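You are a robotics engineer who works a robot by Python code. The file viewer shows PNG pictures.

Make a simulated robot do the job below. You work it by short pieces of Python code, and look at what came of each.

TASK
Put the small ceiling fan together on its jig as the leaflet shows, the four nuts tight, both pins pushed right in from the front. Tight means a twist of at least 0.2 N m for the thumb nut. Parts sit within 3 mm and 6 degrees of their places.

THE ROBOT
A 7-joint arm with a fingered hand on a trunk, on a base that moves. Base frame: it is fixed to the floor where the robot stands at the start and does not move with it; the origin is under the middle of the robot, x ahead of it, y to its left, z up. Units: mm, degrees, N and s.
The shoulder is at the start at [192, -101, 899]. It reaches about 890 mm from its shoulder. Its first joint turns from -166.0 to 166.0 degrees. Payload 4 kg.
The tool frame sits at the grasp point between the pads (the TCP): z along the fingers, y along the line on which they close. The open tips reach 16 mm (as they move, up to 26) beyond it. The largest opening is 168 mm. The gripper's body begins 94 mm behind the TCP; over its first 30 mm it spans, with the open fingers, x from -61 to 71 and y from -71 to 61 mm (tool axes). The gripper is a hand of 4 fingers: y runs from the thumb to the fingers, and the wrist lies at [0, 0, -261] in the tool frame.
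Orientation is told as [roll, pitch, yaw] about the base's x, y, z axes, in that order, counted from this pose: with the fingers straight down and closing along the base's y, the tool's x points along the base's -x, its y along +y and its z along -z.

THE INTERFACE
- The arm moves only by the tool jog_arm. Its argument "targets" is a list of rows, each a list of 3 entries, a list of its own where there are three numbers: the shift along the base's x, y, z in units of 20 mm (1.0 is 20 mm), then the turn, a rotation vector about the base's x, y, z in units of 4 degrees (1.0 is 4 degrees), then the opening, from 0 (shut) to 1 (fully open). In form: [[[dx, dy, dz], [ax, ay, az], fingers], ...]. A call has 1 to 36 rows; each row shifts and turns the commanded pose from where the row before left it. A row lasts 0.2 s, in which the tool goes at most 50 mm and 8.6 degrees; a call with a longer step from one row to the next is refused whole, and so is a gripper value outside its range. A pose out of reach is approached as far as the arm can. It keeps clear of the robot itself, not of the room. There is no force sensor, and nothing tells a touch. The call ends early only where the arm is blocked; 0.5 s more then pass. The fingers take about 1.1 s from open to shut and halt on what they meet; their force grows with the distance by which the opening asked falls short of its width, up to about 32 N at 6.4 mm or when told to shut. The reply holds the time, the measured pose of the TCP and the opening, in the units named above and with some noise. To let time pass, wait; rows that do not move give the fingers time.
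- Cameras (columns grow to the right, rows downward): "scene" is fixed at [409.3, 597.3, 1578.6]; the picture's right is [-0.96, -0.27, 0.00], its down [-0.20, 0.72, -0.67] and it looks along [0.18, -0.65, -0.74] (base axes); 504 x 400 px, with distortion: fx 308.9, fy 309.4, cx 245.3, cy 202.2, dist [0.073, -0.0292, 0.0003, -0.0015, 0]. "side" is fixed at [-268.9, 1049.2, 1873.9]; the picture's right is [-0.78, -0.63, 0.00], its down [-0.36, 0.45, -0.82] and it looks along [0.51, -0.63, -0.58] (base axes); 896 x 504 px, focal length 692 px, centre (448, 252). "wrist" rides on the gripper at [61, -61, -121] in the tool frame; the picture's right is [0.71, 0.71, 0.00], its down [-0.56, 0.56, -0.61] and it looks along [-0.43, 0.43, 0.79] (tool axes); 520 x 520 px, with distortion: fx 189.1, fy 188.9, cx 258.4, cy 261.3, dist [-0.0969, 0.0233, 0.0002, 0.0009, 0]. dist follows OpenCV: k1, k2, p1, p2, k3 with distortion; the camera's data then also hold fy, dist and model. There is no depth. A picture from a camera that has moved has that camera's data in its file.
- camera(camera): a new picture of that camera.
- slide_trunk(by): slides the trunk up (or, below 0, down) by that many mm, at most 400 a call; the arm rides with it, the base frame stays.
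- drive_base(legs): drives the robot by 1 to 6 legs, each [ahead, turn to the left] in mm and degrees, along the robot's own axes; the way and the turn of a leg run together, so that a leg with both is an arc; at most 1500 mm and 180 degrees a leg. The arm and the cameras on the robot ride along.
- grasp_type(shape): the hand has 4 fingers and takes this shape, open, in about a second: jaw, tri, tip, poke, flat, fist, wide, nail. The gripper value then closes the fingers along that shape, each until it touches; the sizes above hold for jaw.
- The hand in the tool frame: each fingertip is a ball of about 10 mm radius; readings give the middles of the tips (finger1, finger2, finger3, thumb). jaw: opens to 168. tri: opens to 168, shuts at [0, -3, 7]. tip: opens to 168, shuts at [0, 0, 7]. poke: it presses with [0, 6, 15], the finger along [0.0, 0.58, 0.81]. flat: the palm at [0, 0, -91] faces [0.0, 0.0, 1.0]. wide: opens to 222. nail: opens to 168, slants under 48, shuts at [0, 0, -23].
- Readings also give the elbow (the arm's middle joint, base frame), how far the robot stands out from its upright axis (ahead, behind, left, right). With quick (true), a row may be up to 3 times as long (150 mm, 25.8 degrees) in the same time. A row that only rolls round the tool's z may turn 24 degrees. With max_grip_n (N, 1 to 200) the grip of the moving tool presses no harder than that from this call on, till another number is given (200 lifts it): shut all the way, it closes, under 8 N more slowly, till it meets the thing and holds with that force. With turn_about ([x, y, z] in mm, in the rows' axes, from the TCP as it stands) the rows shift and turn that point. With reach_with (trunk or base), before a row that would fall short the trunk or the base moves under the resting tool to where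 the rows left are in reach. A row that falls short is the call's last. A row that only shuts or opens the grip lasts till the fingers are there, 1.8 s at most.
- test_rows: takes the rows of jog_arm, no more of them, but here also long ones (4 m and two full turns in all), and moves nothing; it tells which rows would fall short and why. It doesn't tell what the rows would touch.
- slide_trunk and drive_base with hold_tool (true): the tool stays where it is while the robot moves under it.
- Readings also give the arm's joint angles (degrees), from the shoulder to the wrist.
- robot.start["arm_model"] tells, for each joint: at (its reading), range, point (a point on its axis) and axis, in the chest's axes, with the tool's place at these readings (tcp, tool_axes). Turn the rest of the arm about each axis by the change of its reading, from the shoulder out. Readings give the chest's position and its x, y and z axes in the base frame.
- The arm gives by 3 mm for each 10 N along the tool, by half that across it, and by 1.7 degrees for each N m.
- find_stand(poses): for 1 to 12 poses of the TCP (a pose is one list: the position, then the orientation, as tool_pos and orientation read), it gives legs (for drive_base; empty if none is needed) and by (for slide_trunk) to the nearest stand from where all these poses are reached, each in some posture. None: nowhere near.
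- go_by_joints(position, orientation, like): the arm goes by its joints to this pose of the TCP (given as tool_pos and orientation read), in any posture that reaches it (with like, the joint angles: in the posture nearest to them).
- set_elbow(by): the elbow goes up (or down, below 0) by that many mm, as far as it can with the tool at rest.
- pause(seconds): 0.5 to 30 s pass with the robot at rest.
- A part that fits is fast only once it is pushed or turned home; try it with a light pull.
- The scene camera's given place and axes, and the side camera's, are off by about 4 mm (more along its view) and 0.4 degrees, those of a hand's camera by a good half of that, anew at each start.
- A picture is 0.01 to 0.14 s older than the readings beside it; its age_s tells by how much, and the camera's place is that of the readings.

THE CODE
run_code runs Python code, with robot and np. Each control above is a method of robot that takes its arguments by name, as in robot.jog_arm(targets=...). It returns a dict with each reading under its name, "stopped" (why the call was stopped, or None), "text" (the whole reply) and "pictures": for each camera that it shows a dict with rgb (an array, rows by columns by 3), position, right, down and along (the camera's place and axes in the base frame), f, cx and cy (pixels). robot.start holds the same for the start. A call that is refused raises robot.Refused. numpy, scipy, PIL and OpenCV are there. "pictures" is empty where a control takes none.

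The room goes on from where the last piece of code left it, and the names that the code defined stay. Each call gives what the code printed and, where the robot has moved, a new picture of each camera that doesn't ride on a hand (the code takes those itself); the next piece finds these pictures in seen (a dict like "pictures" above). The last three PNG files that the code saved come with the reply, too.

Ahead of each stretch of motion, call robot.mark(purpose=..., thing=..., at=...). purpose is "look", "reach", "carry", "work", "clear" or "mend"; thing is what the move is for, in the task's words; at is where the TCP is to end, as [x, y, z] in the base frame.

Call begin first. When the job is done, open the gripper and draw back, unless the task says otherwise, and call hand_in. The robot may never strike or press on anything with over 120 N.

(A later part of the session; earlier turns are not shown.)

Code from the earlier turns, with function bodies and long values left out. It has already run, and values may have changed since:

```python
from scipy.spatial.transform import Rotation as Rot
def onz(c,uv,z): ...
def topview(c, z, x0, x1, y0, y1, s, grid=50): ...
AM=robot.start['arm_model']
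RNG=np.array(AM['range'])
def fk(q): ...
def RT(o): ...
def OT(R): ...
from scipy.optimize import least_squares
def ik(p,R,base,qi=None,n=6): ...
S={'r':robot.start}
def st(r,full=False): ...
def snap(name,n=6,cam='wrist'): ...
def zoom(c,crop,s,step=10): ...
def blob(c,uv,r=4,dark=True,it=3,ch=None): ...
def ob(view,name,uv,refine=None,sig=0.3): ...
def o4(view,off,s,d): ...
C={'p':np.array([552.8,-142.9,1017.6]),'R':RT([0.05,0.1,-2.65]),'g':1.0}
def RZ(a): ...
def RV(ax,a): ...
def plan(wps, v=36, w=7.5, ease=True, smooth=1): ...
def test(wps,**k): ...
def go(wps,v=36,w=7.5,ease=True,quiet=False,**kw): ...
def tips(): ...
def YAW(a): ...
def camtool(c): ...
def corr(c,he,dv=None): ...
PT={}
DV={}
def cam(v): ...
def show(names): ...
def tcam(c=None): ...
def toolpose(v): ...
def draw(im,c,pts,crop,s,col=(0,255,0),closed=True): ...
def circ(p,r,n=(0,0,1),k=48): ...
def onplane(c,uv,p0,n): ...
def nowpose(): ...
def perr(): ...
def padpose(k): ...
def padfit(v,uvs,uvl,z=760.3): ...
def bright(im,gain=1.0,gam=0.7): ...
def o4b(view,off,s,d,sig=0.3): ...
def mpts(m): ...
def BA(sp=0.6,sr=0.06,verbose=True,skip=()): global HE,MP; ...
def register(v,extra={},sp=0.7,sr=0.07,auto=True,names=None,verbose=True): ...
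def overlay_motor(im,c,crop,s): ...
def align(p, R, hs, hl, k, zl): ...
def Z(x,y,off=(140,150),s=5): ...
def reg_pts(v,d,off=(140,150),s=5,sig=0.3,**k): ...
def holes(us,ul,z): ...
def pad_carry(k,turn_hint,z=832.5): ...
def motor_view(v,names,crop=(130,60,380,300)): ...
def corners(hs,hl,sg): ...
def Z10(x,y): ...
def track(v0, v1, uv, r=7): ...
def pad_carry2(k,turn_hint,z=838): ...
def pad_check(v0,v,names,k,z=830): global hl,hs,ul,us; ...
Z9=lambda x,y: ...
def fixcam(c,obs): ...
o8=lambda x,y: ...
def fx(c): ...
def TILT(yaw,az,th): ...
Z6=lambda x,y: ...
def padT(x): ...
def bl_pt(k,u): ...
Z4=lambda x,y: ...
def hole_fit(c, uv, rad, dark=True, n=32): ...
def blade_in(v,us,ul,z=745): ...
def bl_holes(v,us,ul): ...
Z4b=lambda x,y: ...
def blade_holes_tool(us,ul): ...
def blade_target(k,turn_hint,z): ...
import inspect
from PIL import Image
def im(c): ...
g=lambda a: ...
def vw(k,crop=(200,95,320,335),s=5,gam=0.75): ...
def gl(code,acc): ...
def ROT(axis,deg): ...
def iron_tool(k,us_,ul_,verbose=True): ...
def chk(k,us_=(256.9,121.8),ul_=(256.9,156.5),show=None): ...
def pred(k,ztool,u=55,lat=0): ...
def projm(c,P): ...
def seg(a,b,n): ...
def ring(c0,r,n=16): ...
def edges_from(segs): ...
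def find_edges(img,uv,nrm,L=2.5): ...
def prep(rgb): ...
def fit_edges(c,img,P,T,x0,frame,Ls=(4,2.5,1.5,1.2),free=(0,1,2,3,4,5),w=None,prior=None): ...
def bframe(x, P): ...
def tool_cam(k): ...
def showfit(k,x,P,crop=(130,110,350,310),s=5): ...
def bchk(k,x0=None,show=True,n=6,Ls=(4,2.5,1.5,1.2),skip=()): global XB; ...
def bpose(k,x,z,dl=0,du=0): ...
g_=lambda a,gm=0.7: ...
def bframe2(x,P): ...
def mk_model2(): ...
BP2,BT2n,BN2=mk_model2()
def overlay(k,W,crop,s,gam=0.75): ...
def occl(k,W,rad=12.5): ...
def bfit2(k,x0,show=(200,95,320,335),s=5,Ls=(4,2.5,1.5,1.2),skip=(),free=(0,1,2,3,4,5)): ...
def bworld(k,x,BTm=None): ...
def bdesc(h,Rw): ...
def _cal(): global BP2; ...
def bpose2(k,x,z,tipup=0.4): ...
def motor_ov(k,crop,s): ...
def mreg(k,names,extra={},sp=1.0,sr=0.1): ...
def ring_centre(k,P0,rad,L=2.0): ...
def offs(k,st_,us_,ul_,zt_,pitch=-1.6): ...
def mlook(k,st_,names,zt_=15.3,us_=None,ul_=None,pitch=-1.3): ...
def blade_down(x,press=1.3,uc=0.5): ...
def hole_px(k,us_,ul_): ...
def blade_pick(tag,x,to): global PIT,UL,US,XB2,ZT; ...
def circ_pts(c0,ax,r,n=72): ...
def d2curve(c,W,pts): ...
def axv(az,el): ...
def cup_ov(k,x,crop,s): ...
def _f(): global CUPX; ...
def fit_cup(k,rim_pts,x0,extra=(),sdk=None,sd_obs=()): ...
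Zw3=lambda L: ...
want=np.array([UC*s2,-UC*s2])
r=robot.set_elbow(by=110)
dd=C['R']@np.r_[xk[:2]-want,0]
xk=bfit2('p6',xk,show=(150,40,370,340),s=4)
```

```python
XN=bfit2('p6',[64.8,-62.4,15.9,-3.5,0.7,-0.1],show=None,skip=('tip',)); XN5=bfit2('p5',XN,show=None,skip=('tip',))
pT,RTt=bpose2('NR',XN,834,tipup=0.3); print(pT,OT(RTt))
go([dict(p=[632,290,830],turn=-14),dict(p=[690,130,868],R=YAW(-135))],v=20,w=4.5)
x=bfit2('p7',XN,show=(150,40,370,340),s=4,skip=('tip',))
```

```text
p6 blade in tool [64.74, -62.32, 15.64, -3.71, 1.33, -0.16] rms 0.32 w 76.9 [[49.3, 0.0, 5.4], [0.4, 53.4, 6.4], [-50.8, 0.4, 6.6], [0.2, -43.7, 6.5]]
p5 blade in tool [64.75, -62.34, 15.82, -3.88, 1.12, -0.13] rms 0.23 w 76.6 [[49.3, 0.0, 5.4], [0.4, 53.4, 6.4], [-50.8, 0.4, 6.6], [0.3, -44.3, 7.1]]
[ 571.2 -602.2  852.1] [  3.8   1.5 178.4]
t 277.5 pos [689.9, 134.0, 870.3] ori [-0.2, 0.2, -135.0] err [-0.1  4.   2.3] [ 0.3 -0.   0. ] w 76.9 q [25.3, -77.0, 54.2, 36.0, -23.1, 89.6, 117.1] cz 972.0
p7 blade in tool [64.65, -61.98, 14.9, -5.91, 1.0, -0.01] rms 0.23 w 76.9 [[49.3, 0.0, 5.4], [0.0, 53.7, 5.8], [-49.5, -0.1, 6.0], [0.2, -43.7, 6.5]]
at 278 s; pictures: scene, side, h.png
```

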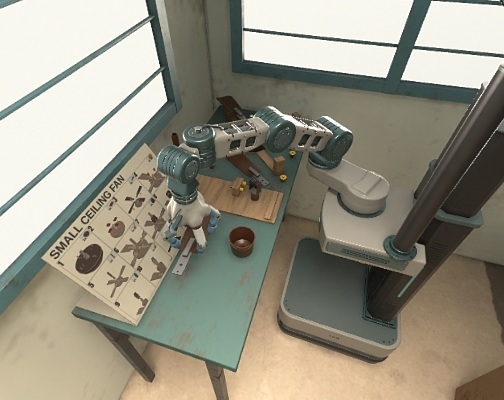

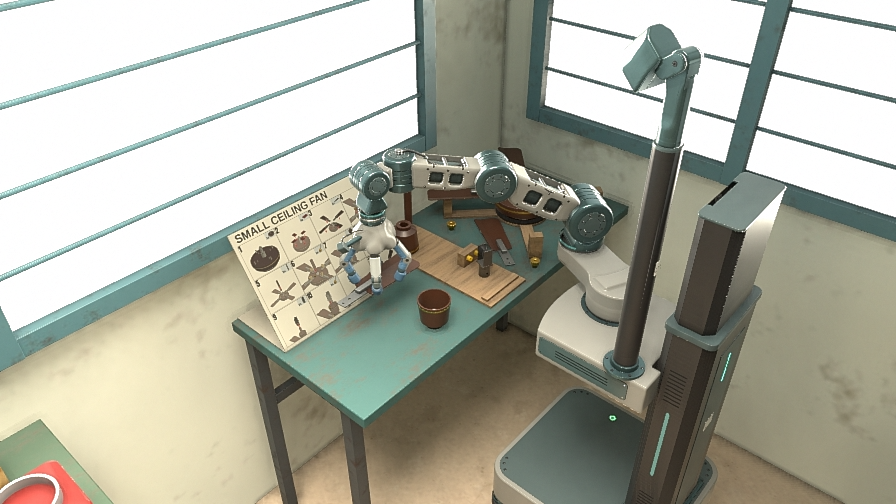

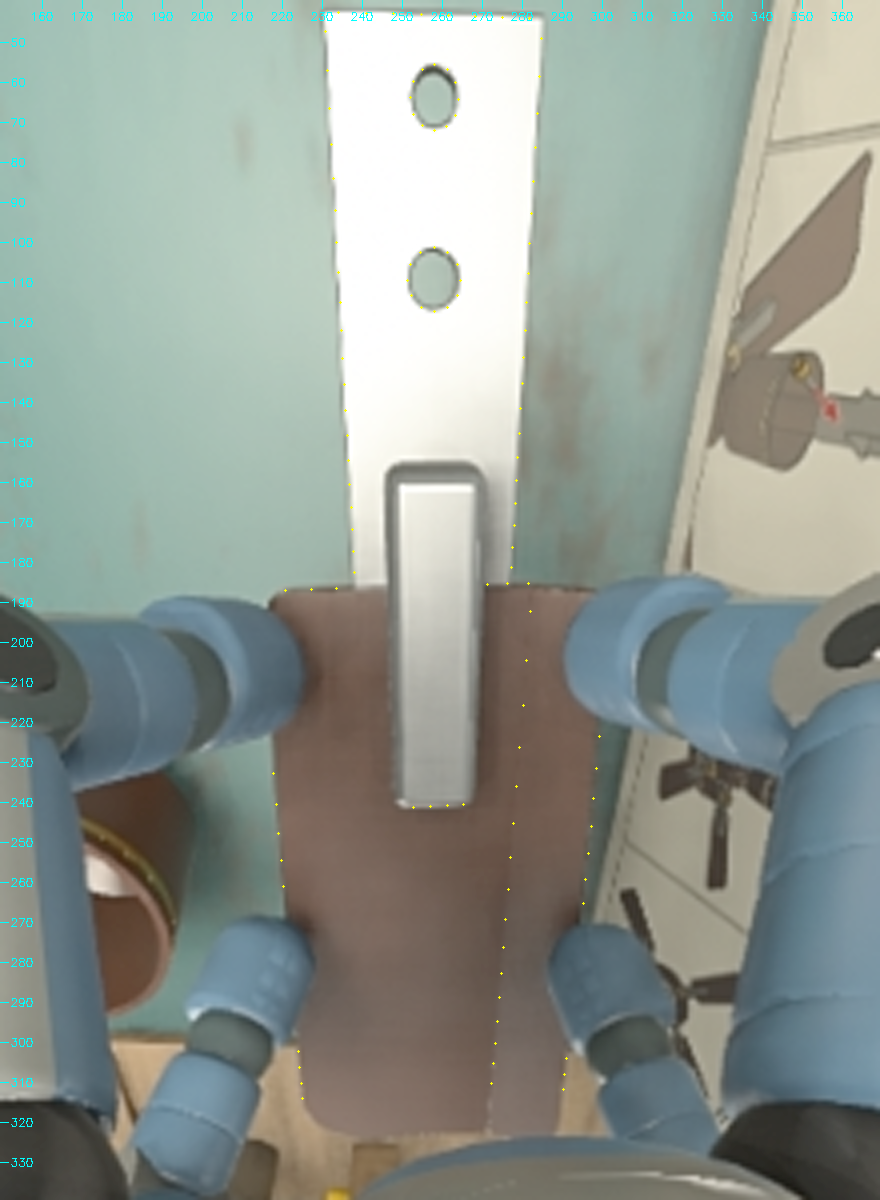

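```python
XN=np.array([64.65,-62.0,15.0,-4.3,1.0,-0.05])
pT,RTt=bpose2('NR',XN,834,tipup=0.3); print(pT,OT(RTt))
pc=pT-np.array([0.5,3.3,0])
WP=[dict(p=[703,-200,872]),dict(p=[650,-400,902],turn=-16),dict(p=[pc[0]+4,pc[1]+16,896],R=RTt),dict(p=pc,v=14)]
def test2(wps,v,w):
    rows,seq=plan(wps,v,w,True); print(len(rows),'rows'); 
    if len(rows)>36:
        rows=[[np.sum([r[0] for r in rows[i:i+2]],0).tolist(),np.sum([r[1] for r in rows[i:i+2]],0).tolist(),rows[i][2]] for i in range(0,len(rows),2)]
    print(robot.test_rows(targets=rows)['text'])
test2(WP,24,4.5)
```

```text
[ 571.  -601.7  850.8] [  4.    2.1 178.3]
36 rows
every row is in reach
fingertips at the last pose, as now bent (base frame): [[621.0, -605.0, 848.0], [570.0, -657.0, 850.0], [522.0, -602.0, 844.0], [573.0, -559.0, 843.0]]
at 278 s; pictures: scene, side
```

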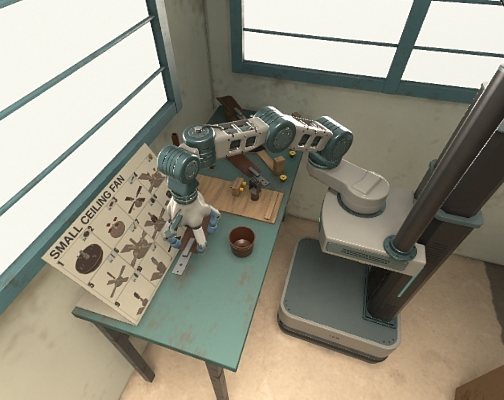

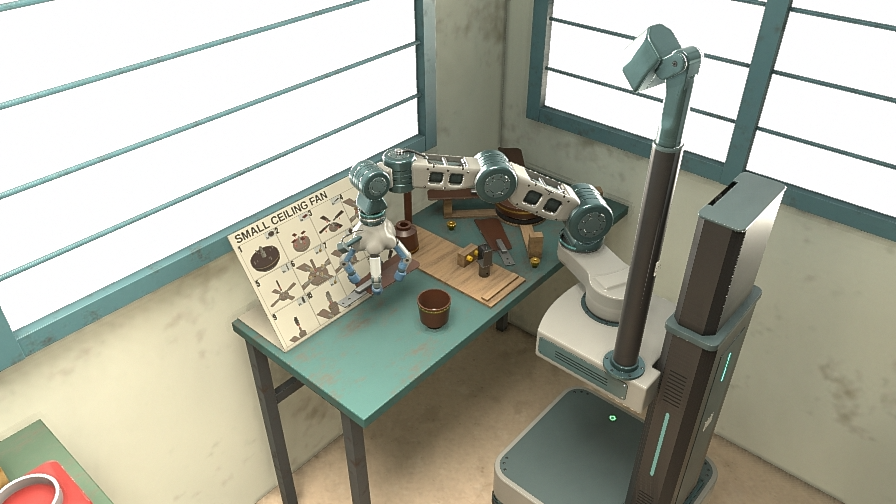

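```python
go(WP,v=24,w=4.5)
x=bfit2('p8',XN,show=None,skip=('tip','small','large'))
mreg('p8',['sNL','gNL','gFL'])
Image.fromarray(motor_ov('p8',(60,0,460,340),3)).save('h.png')
```

```text
t 285.2 pos [572.0, -601.0, 853.1] ori [4.1, 2.3, 178.1] err [1.5 4.  2.3] [-0.1 -0.2 -0.2] w 76.8 q [124.4, -89.3, 64.5, 20.1, -59.1, 92.4, 113.1] cz 973.3
p8 blade in tool [64.69, -61.74, 14.6, -5.0, 1.59, -0.04] rms 0.32 w 76.8 [[47.9, -0.8, 6.2], [0.0, 53.7, 5.8], [-49.5, -0.1, 6.0], [0.1, -42.8, 5.5]]
code8:19: RuntimeWarning: invalid value encountered in scalar divide
  u+=(w*xx).sum()/w.sum(); v+=(w*yy).sum()/w.sum()
Traceback (most recent call last):
  File "code159", line 3, in <module>
    mreg('p8',['sNL','gNL','gFL'])
    ~~~~^^^^^^^^^^^^^^^^^^^^^^^^^^
  File "code127", line 8, in mreg
    U.append(np.array(blob(c,uv,r=max(2.5,(2.0 if n[0]=='g' else 3.2)*189/dist*1.3),dark=False)).ravel()[:2]); X.append(PT[n])
                      ~~~~^^^^^^^^^^^^^^^^^^^^^^^^^^^^^^^^^^^^^^^^^^^^^^^^^^^^^^^^^^^^^^^^^^^^^
  File "code8", line 14, in blob
    x0,y0=int(round(u)),int(round(v)); R=int(np.ceil(r))+2
              ~~~~~^^^
ValueError: cannot convert float NaN to integer
at 285 s; pictures: scene, side
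```

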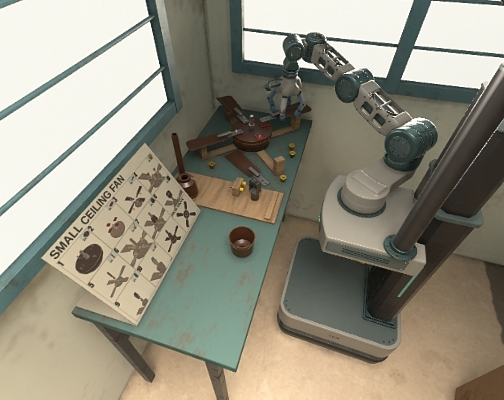

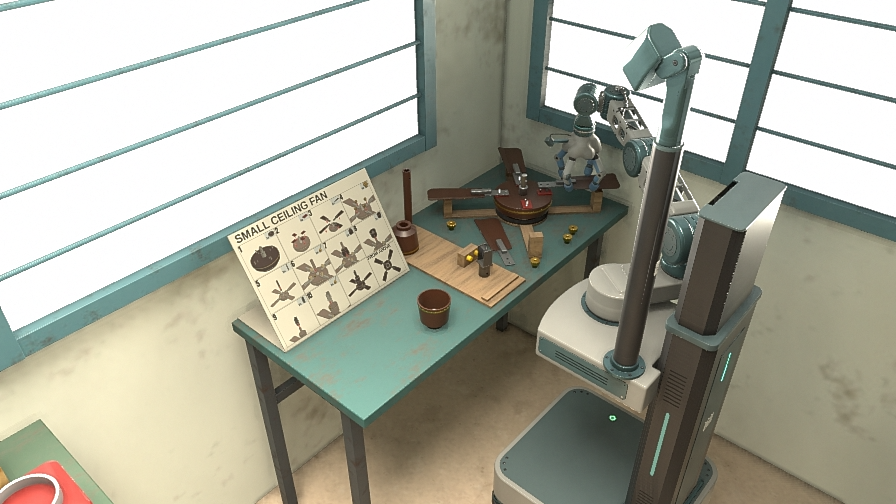

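```python
DV['p8']=np.zeros(6)
Image.fromarray(motor_ov('p8',(0,0,520,340),2)).save('h.png')
Image.fromarray(motor_ov('p8',(220,20,300,130),9)).save('w.png')
print({n:projm(cam('p8'),PT[n])[0] for n in ['sNR','gNR','sNL','gNL','sFR','gFR','col']})
```

```text
{'sNR': array([255.2, 107.3]), 'gNR': array([254.2,  67.3]), 'sNL': array([-129.9, -513.1]), 'gNL': array([  62.8, -288.9]), 'sFR': array([ 511.3, -292.7]), 'gFR': array([ 404.6, -202.1]), 'col': array([ 253. , -320.7])}
at 285 s; pictures: h.png, w.png
```

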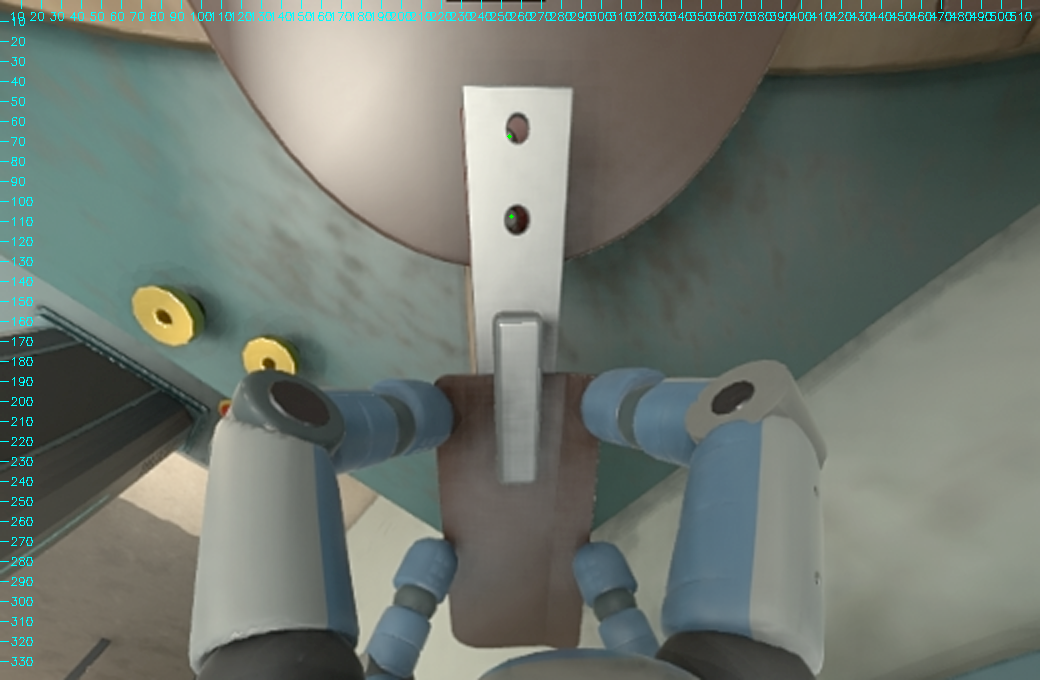

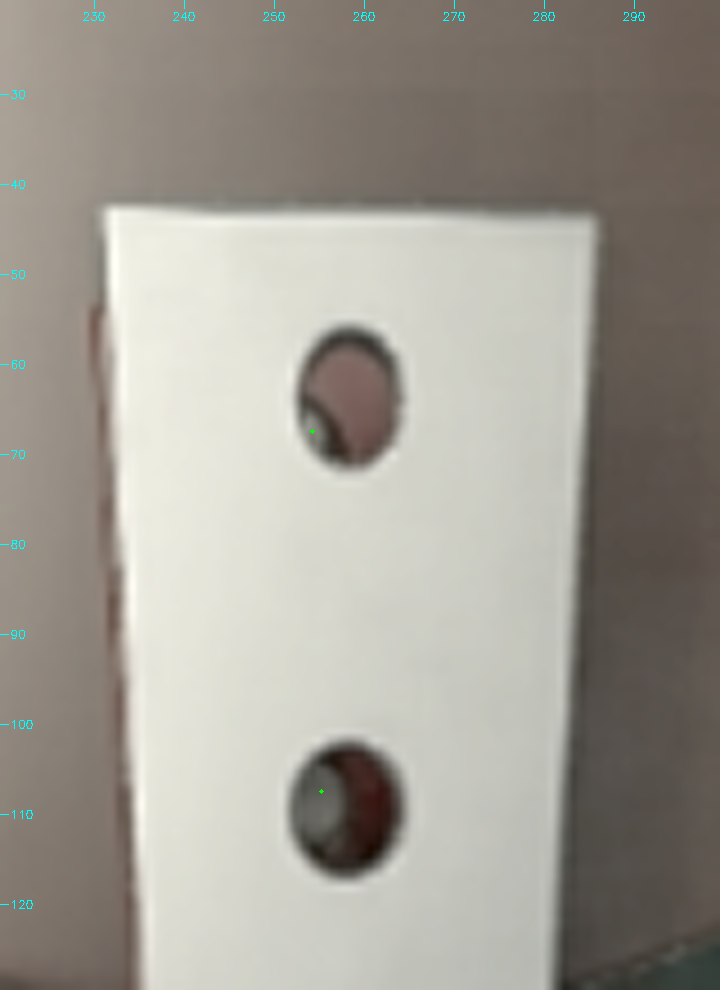

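```python
def hole_px2(k,us_,ul_,z):
    c=tool_cam(k); img=prep(c['rgb']); out=[]
    for uv,r_ in ((us_,3.15),(ul_,3.85)):
        P0=onz(c,uv,z); P,T=ring((0,0,0),r_,24)
        x=fit_edges(c,img,P,T,np.r_[P0[:2],1.0],lambda x,Q:Q*x[2]+np.r_[x[:2],z],Ls=(2,1.5,1.0),free=(0,1,2))[0]
        out.append(projm(c,np.r_[x[:2],z])[0])
    return out
US,UL=hole_px2('p8',(258,63.2),(257.7,108.9),15.); print(US,UL,blade_holes_tool(US,UL))
mreg('p8',[],extra={'sNR':(253.7,108.4),'gNR':(252.4,68.3)})
ZT=14.8; PIT=1.2
sh,zi,eF,lF=offs('p8','NR',US,UL,ZT,PIT); print(sh)
```

```text
[258.4  63.9] [258.  109.6] ((array([ 78.8, -75.9,  13.7]), array([ 64.6, -61.8,  13.7])), np.float64(13.676260637634323))
reg p8 [1.01, -0.36, -0.19, -0.01, -0.02, -0.01] {'sNR': [0.1, 0.1], 'gNR': [-0.1, -0.1]}
need  peg: du -0.78 dl -2.13 | stud: du -0.85 dl -1.99 | iron top z 835.8 835.9 spacing 20.09
[-0.8  2.1  0. ]
at 285 s; pictures: none, as the robot has not moved
```

```python
go([dict(d=-0.7*eF-1.7*lF+[0,0,-5],n=4)])
snap('p9',n=10); DV['p9']=np.zeros(6)
Image.fromarray(motor_ov('p9',(220,20,300,130),9)).save('w.png'); print({n:projm(cam('p9'),PT[n])[0] for n in ['sNR','gNR']})
```

```text
t 286.6 pos [571.5, -601.1, 847.3] ori [4.1, 2.3, 178.1] err [1.6 2.2 1.5] [-0.1 -0.2 -0.2] w 76.8 q [124.8, -89.8, 65.6, 19.0, -59.3, 92.4, 113.4] cz 973.2
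{'sNR': array([256.9, 108. ]), 'gNR': array([256. ,  66.6])}
at 287 s; pictures: scene, side, w.png
```

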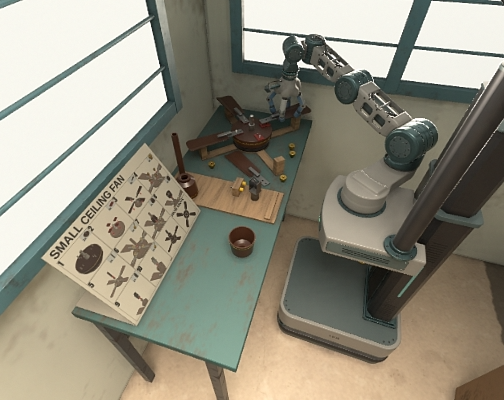

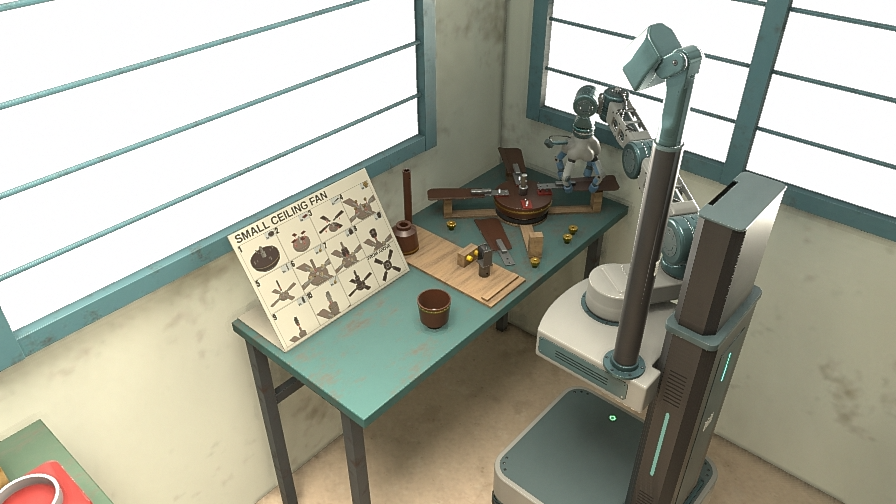

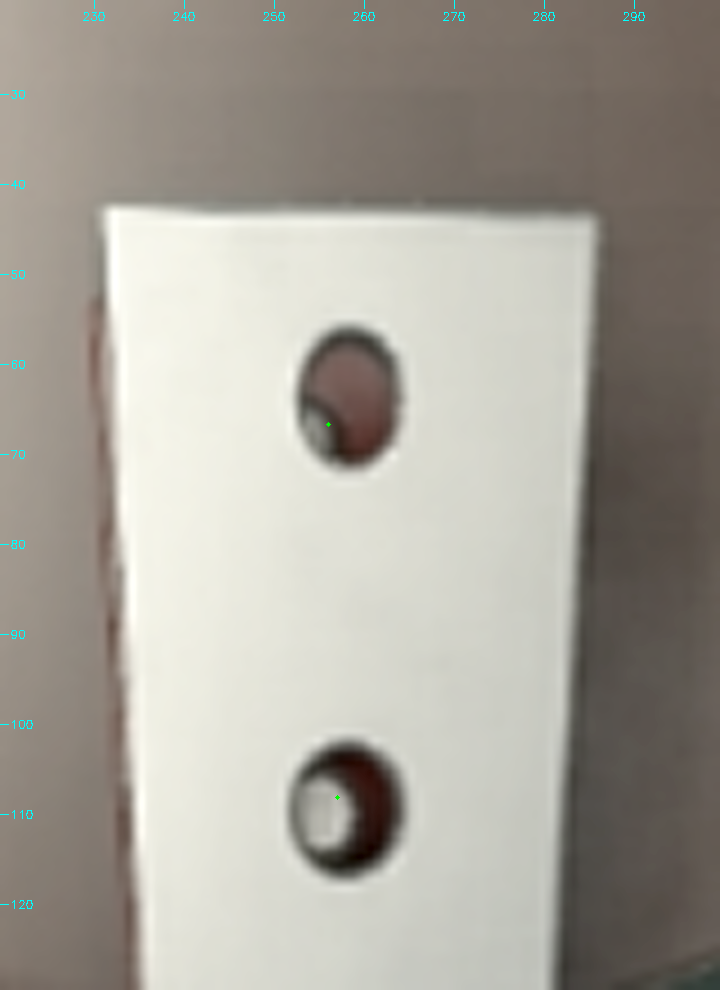

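```python
mreg('p9',[],extra={'sNR':(255.4,109.7),'gNR':(253.3,68.0)})
sh,zi,eF,lF=offs('p9','NR',US,UL,ZT,PIT)
go([dict(d=sh*1.0,n=2)])
snap('p10',n=10); DV['p10']=np.zeros(6)
Image.fromarray(motor_ov('p10',(220,20,300,130),9)).save('w.png')
```

```text
reg p9 [1.32, -0.32, -0.5, -0.02, -0.02, -0.02] {'sNR': [0.4, 0.2], 'gNR': [-0.6, -0.2]}
need  peg: du -0.08 dl -1.62 | stud: du -0.14 dl -1.48 | iron top z 830.6 830.7 spacing 20.09
t 287.4 pos [570.1, -599.6, 848.3] ori [4.1, 2.3, 178.1] err [1.2 2.5 2.5] [-0.1 -0.2 -0.2] w 76.8 q [125.5, -90.5, 65.6, 19.0, -59.6, 92.4, 113.7] cz 973.2
at 287 s; pictures: scene, side, w.png
```

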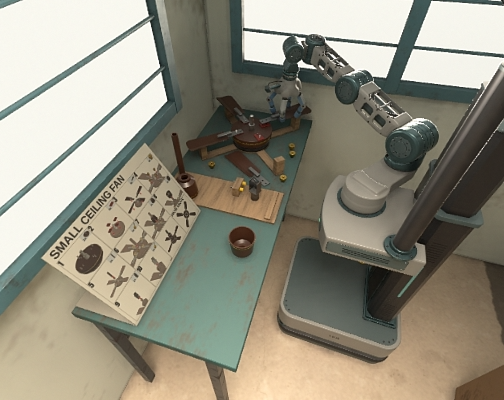

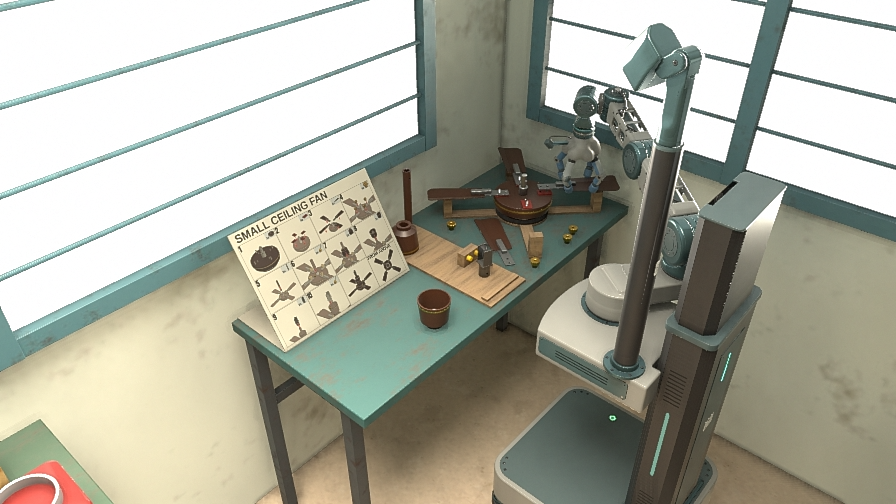

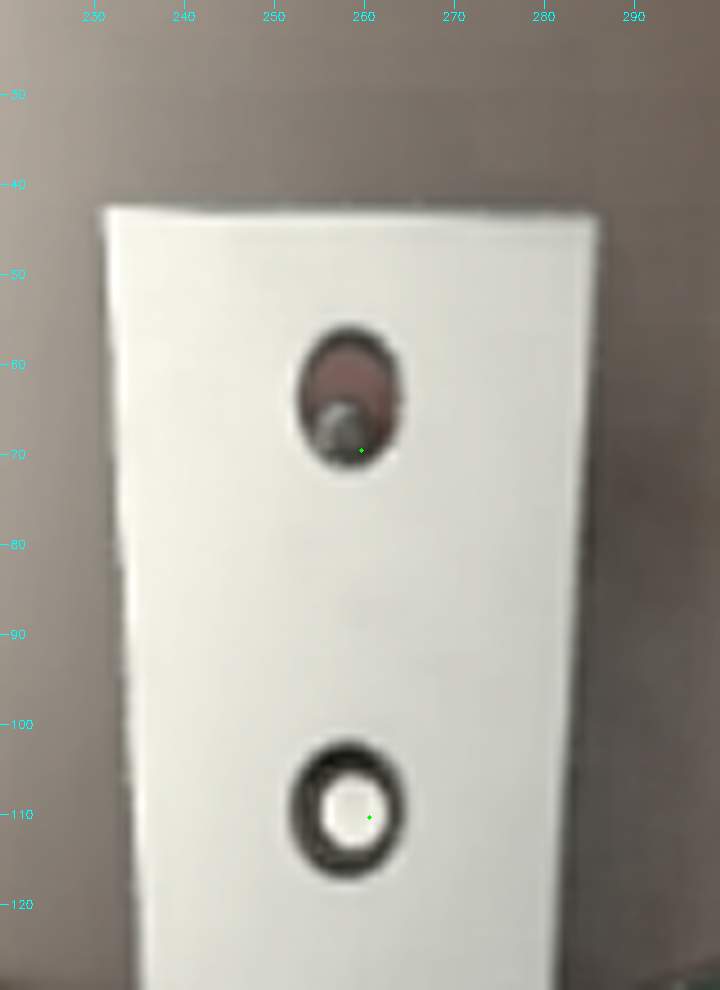

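```python
go([dict(d=[0,0,-7.5],n=4)])
snap('p11',n=10); DV['p11']=np.zeros(6)
Image.fromarray(motor_ov('p11',(220,20,300,130),9)).save('w.png')
x=bfit2('p11',XN,show=None,skip=('tip','small','large')); print(bdesc(*bworld('p11',x)))
```

```text
t 288.5 pos [570.7, -600.5, 840.8] ori [4.1, 2.3, 178.1] err [1.8 1.6 2.5] [-0.1 -0.2 -0.2] w 76.8 q [125.9, -90.8, 67.0, 17.6, -59.8, 92.4, 113.9] cz 973.2
p11 blade in tool [64.72, -61.71, 14.68, -5.12, 1.65, -0.08] rms 0.29 w 76.8 [[47.9, -0.8, 6.2], [0.0, 53.7, 5.8], [-49.5, -0.1, 6.0], [0.1, -42.8, 5.5]]
hole [ 637.9 -543.   824.2] angle -137.0 pitch(tip up) -0.2 roll(left up) -0.7
at 289 s; pictures: scene, side, w.png
```

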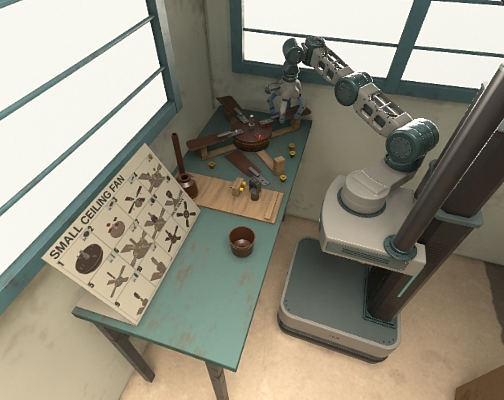

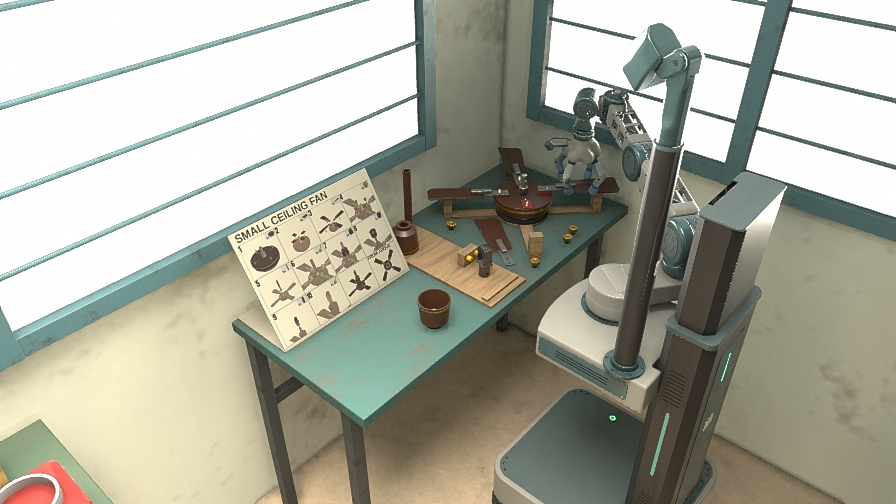

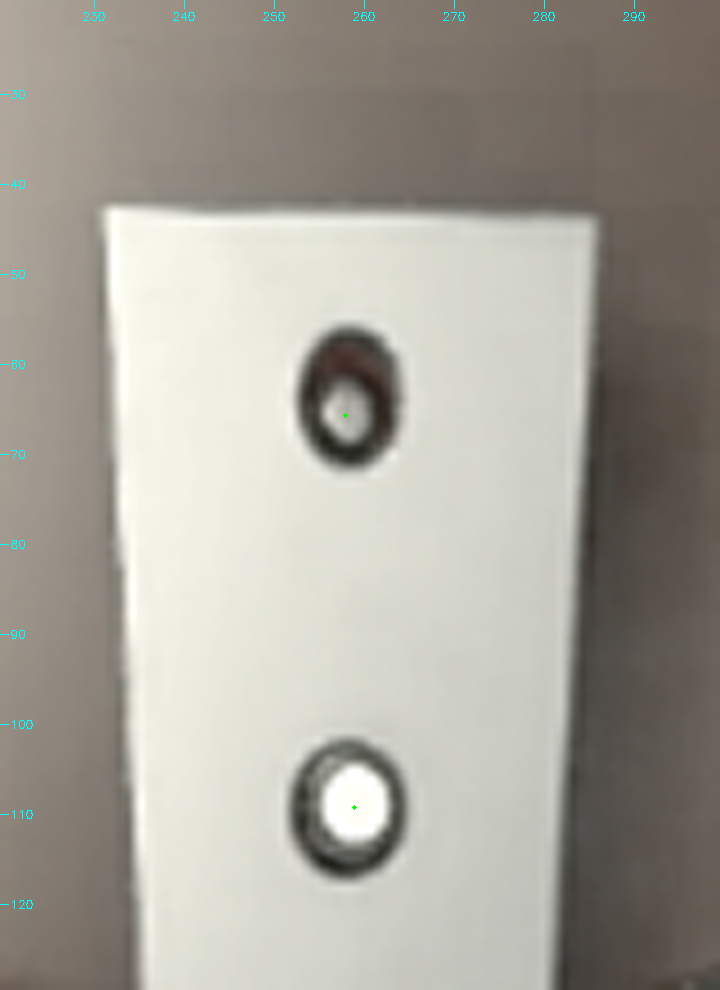

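```python
go([dict(d=[0,0,-9.3],n=4)])
snap('p12',n=10); DV['p12']=np.zeros(6)
Image.fromarray(motor_ov('p12',(220,20,300,130),9)).save('w.png')
x=bfit2('p12',XN,show=None,skip=('tip','small','large')); print(bdesc(*bworld('p12',x)))
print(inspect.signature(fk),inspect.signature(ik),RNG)
```

```text
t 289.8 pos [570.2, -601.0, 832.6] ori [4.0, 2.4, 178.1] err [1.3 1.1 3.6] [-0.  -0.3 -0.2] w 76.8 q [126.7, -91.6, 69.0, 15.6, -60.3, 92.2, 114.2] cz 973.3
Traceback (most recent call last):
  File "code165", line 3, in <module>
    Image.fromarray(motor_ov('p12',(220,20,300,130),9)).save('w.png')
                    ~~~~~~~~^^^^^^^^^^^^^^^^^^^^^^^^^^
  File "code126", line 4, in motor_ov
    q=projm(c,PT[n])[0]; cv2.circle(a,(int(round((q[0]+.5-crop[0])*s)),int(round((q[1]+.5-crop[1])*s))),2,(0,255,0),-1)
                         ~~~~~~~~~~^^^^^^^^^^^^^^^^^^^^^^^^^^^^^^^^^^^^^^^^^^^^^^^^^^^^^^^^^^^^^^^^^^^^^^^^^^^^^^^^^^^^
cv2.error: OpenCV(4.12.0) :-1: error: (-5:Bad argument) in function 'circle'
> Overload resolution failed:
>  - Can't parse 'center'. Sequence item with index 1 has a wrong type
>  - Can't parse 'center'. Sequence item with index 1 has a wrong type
at 290 s; pictures: scene, side
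```

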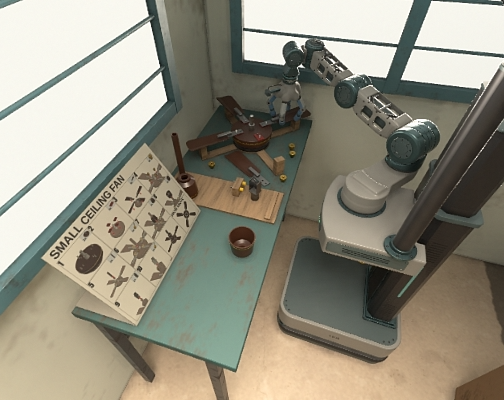

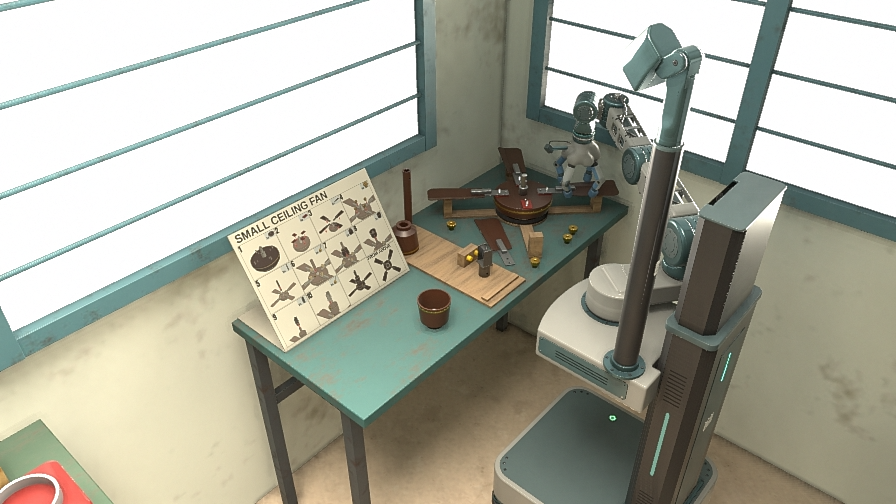

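```python
Image.fromarray(vw('p12',(220,20,300,130),9)).save('w.png')
x=bfit2('p12',XN,show=None,skip=('tip','small','large')); print(bdesc(*bworld('p12',x)))
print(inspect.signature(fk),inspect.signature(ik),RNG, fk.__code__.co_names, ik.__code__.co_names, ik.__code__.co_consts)
print(AM)
```

```text
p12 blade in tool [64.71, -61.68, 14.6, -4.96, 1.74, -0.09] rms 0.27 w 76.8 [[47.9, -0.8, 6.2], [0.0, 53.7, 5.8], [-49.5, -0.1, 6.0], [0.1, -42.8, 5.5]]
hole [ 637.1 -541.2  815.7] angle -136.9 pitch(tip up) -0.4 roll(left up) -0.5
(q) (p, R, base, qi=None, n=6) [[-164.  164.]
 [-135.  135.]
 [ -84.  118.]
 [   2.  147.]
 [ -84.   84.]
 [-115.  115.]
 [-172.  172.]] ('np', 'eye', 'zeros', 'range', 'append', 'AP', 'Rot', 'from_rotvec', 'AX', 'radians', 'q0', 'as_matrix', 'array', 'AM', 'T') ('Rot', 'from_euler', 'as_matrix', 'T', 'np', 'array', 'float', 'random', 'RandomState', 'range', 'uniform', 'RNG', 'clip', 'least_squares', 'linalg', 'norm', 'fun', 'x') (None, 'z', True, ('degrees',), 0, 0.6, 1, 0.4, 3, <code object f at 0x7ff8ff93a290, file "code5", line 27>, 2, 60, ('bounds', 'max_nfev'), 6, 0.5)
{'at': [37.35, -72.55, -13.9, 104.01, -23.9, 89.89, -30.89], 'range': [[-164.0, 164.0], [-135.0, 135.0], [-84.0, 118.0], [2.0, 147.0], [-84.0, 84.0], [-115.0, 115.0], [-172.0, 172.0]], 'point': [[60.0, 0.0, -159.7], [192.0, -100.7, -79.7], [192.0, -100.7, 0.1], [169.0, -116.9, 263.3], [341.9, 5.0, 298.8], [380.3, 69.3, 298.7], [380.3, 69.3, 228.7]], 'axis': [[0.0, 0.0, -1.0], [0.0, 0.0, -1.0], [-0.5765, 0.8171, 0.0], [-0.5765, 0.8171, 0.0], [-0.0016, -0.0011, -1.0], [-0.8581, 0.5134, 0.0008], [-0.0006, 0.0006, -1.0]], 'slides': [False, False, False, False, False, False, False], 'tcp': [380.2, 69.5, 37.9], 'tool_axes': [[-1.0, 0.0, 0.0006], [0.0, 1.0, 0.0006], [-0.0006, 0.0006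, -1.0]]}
at 290 s; pictures: w.png
```

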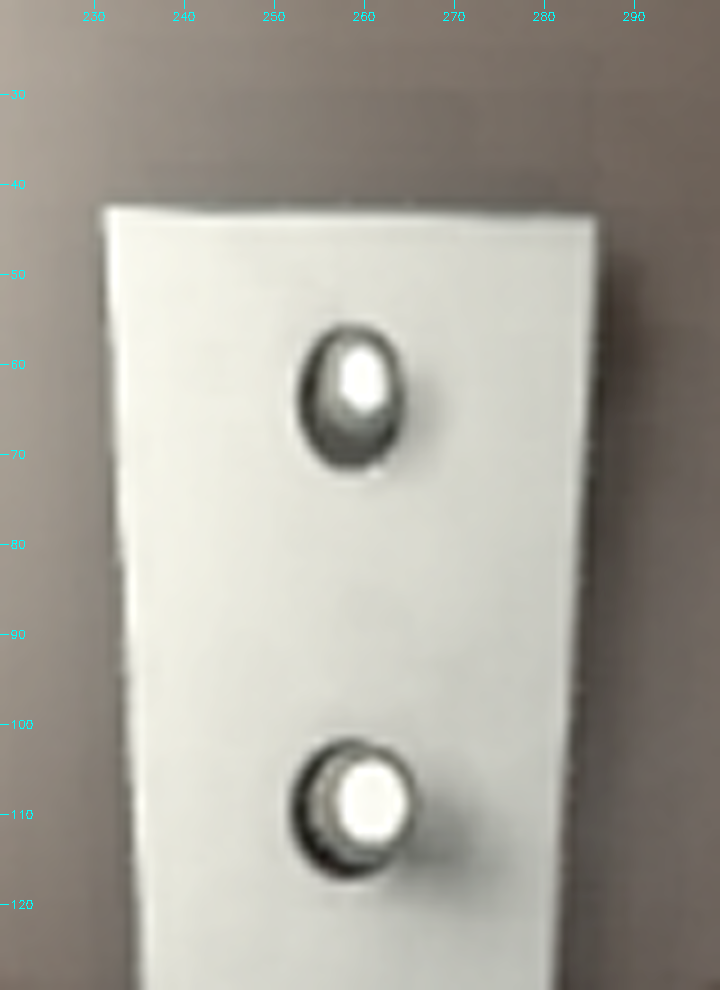

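```python
robot.mark(purpose='clear',thing='blade',at=[575,-590,915])
go([dict(g=104,n=3),dict(d=[0,0,25],n=2),dict(d=[4,10,60],R=YAW(-178),n=3)],ease=False)
def chain(q,chest=None):
    rd=S['r']; cp=np.array(rd['chest position'],float) if chest is None else chest[0]; ca=np.array(rd['chest axes'],float).T if chest is None else chest[1]
    Rm=np.eye(3); t=np.zeros(3); pts=[]
    for i in range(7):
        P=np.array(AM['point'][i]); a=np.array(AM['axis'][i]); a=a/np.linalg.norm(a); pts.append(Rm@P+t)
        Ri=Rot.from_rotvec(a*np.radians(q[i]-AM['at'][i])).as_matrix(); t=Rm@(P-Ri@P)+t; Rm=Rm@Ri
    tcp=Rm@np.array(AM['tcp'])+t; Rt=Rm@np.array(AM['tool_axes']).T
    return cp+ca@tcp, ca@Rt, np.array([cp+ca@x for x in pts])
def ik2(p,R,qi,wq=0.02,chest=None,wts=None):
    qi=np.array(qi,float); wts=np.ones(7) if wts is None else np.array(wts,float)
    def f(q):
        a,b,_=chain(q,chest); return np.r_[a-p,np.degrees(Rot.from_matrix(b@R.T).as_rotvec())*3,wq*wts*(q-qi)]
    o=least_squares(f,np.clip(qi,RNG[:,0]+.1,RNG[:,1]-.1),bounds=(RNG[:,0],RNG[:,1])); return o.x,np.linalg.norm(o.fun[:6])
qa=np.array(S['r']['joint angles']); print(chain(qa)[0],S['r']['tool_pos'])
pb_=np.array([654.,-316,900]); qb,e_=ik2(pb_,YAW(-82.7),[5,10,0,118,0,62,-25]); print(qb,e_)
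for t_ in np.linspace(0,1,11):
    a,b,pts=chain(qa+(qb-qa)*t_); print('%.1f'%t_,a,OT(b),'elbow',pts[3],'wrist',pts[5])
```

```text
t 292.6 pos [574.5, -588.3, 916.4] ori [-0.1, -0.3, -177.9] err [1.6 3.8 2.4] [0.1 0.3 0.1] w 104.3 q [107.0, -72.2, 42.4, 47.8, -50.7, 90.1, 101.1] cz 973.2
[ 573.9 -588.5  916.9] [574.5, -588.3, 916.4]
[  6.2  10.8  -8.  120.6   0.   67.3 -27. ] 0.0012904772611765174
0.0 [ 573.9 -588.5  916.9] [  -0.1   -0.2 -177.9] elbow [ 334.2 -477.3 1142.7] wrist [ 575.  -588.9 1177.7]
0.1 [ 600.8 -573.5  923.9] [  -1.7    0.5 -168.4] elbow [ 353.5 -470.4 1159.9] wrist [ 600.  -581.7 1184.6]
0.2 [ 625.7 -554.7  929.1] [  -2.7    1.6 -159. ] elbow [ 371.7 -458.4 1175.7] wrist [ 623.3 -568.9 1189.5]
0.3 [ 647.8 -532.2  932.5] [  -3.1    2.8 -149.6] elbow [ 388.1 -441.3 1189.9] wrist [ 643.9 -550.7 1192.6]
0.4 [ 666.  -506.4  933.9] [  -2.9    3.8 -140.3] elbow [ 401.7 -419.5 1202.4] wrist [ 661.  -527.4 1193.8]
0.5 [ 679.5 -477.7  933.2] [  -2.2    4.5 -130.9] elbow [ 411.9 -393.4 1213.2] wrist [ 673.8 -499.5 1193. ]
0.6 [ 687.5 -446.8  930.4] [  -1.3    4.6 -121.4] elbow [ 418.  -363.6 1222.1] wrist [ 681.7 -467.6 1190.3]
0.7 [ 689.4 -414.3  925.6] [  -0.4    4.1 -111.8] elbow [ 419.4 -330.7 1229.1] wrist [ 684.  -432.4 1185.7]
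0.8 [ 684.6 -381.1  918.8] [   0.3    3.1 -102.2] elbow [ 415.8 -295.7 1234.1] wrist [ 680.3 -394.8 1179.2]
0.9 [ 672.9 -348.   910.2] [  0.5   1.7 -92.5] elbow [ 406.7 -259.3 1237.1] wrist [ 670.3 -355.6 1170.9]
1.0 [ 654. -316.  900.] [ -0.    0.  -82.7] elbow [ 392.  -222.5 1238. ] wrist [ 653.9 -315.9 1160.8]
at 293 s; pictures: scene, side
```

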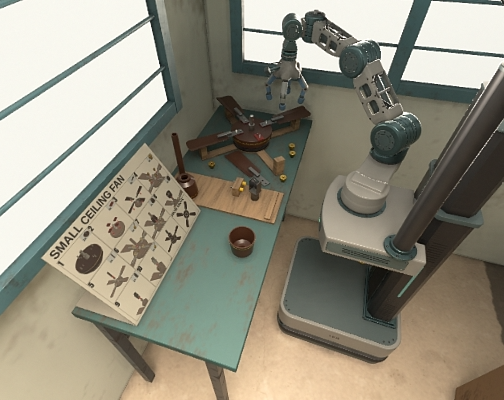

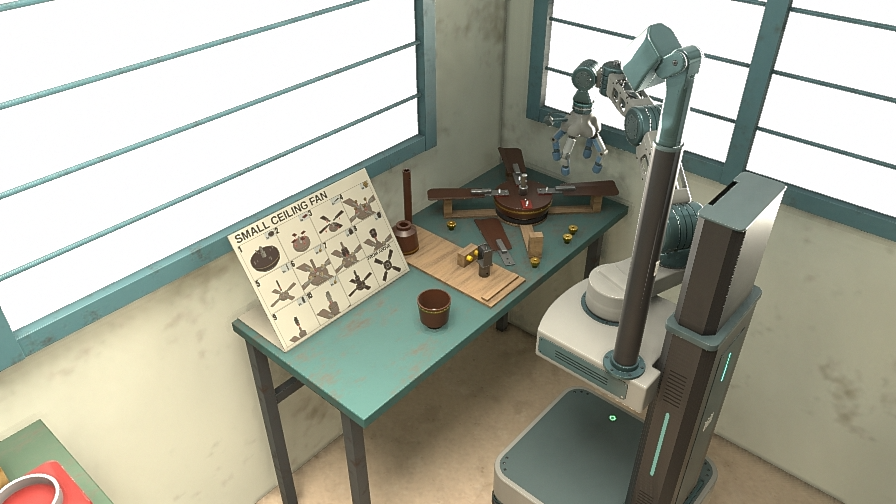

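```python
Image.fromarray(np.hstack([vw('p4',(80,150,230,330),4),vw('p5',(80,150,230,330),4)])).save('h.png')
robot.mark(purpose='mend',thing='blade',at=[654.5,-316,760])
r=robot.go_by_joints(position=[654,-319,895],orientation=[0,0,-82.7],like=[6.2,10.8,-8,120.6,0,67.3,-27]); S['r']=r
C['p']=np.array([654.,-319,895]); C['R']=YAW(-82.7)
print(r['stopped'],r['time_s'],r['tool_pos'],r['orientation'],r['joint angles'],r['grip_width'])
snap('q1',n=8)
xk=bfit2('q1',[62,-62,150,0,0,0],show=None,Ls=(7,4,2.5,1.5,1.2)); print(bdesc(*bworld('q1',xk)))
Image.fromarray(overlay('q1',bframe2(xk,BP2),(100,60,400,340),4)).save('w.png')
```

```text
None 295.8 [654.1, -318.0, 894.4] [0.1, 0.1, -82.8] [7.1, 10.4, -7.6, 121.1, -0.4, 66.5, -26.9] 104.3
q1 blade in tool [63.29, -63.61, 151.83, 9.77, -4.52, 0.94] rms 0.35 w 104.3 [[61.7, 0.3, 6.7], [0.5, 61.7, 7.2], [-61.7, 0.2, 7.1], [0.1, -61.9, 6.9]]
hole [ 583.5 -264.4  742.9] angle -37.4 pitch(tip up) 4.6 roll(left up) 9.9
at 296 s; pictures: scene, side, h.png, w.png
```

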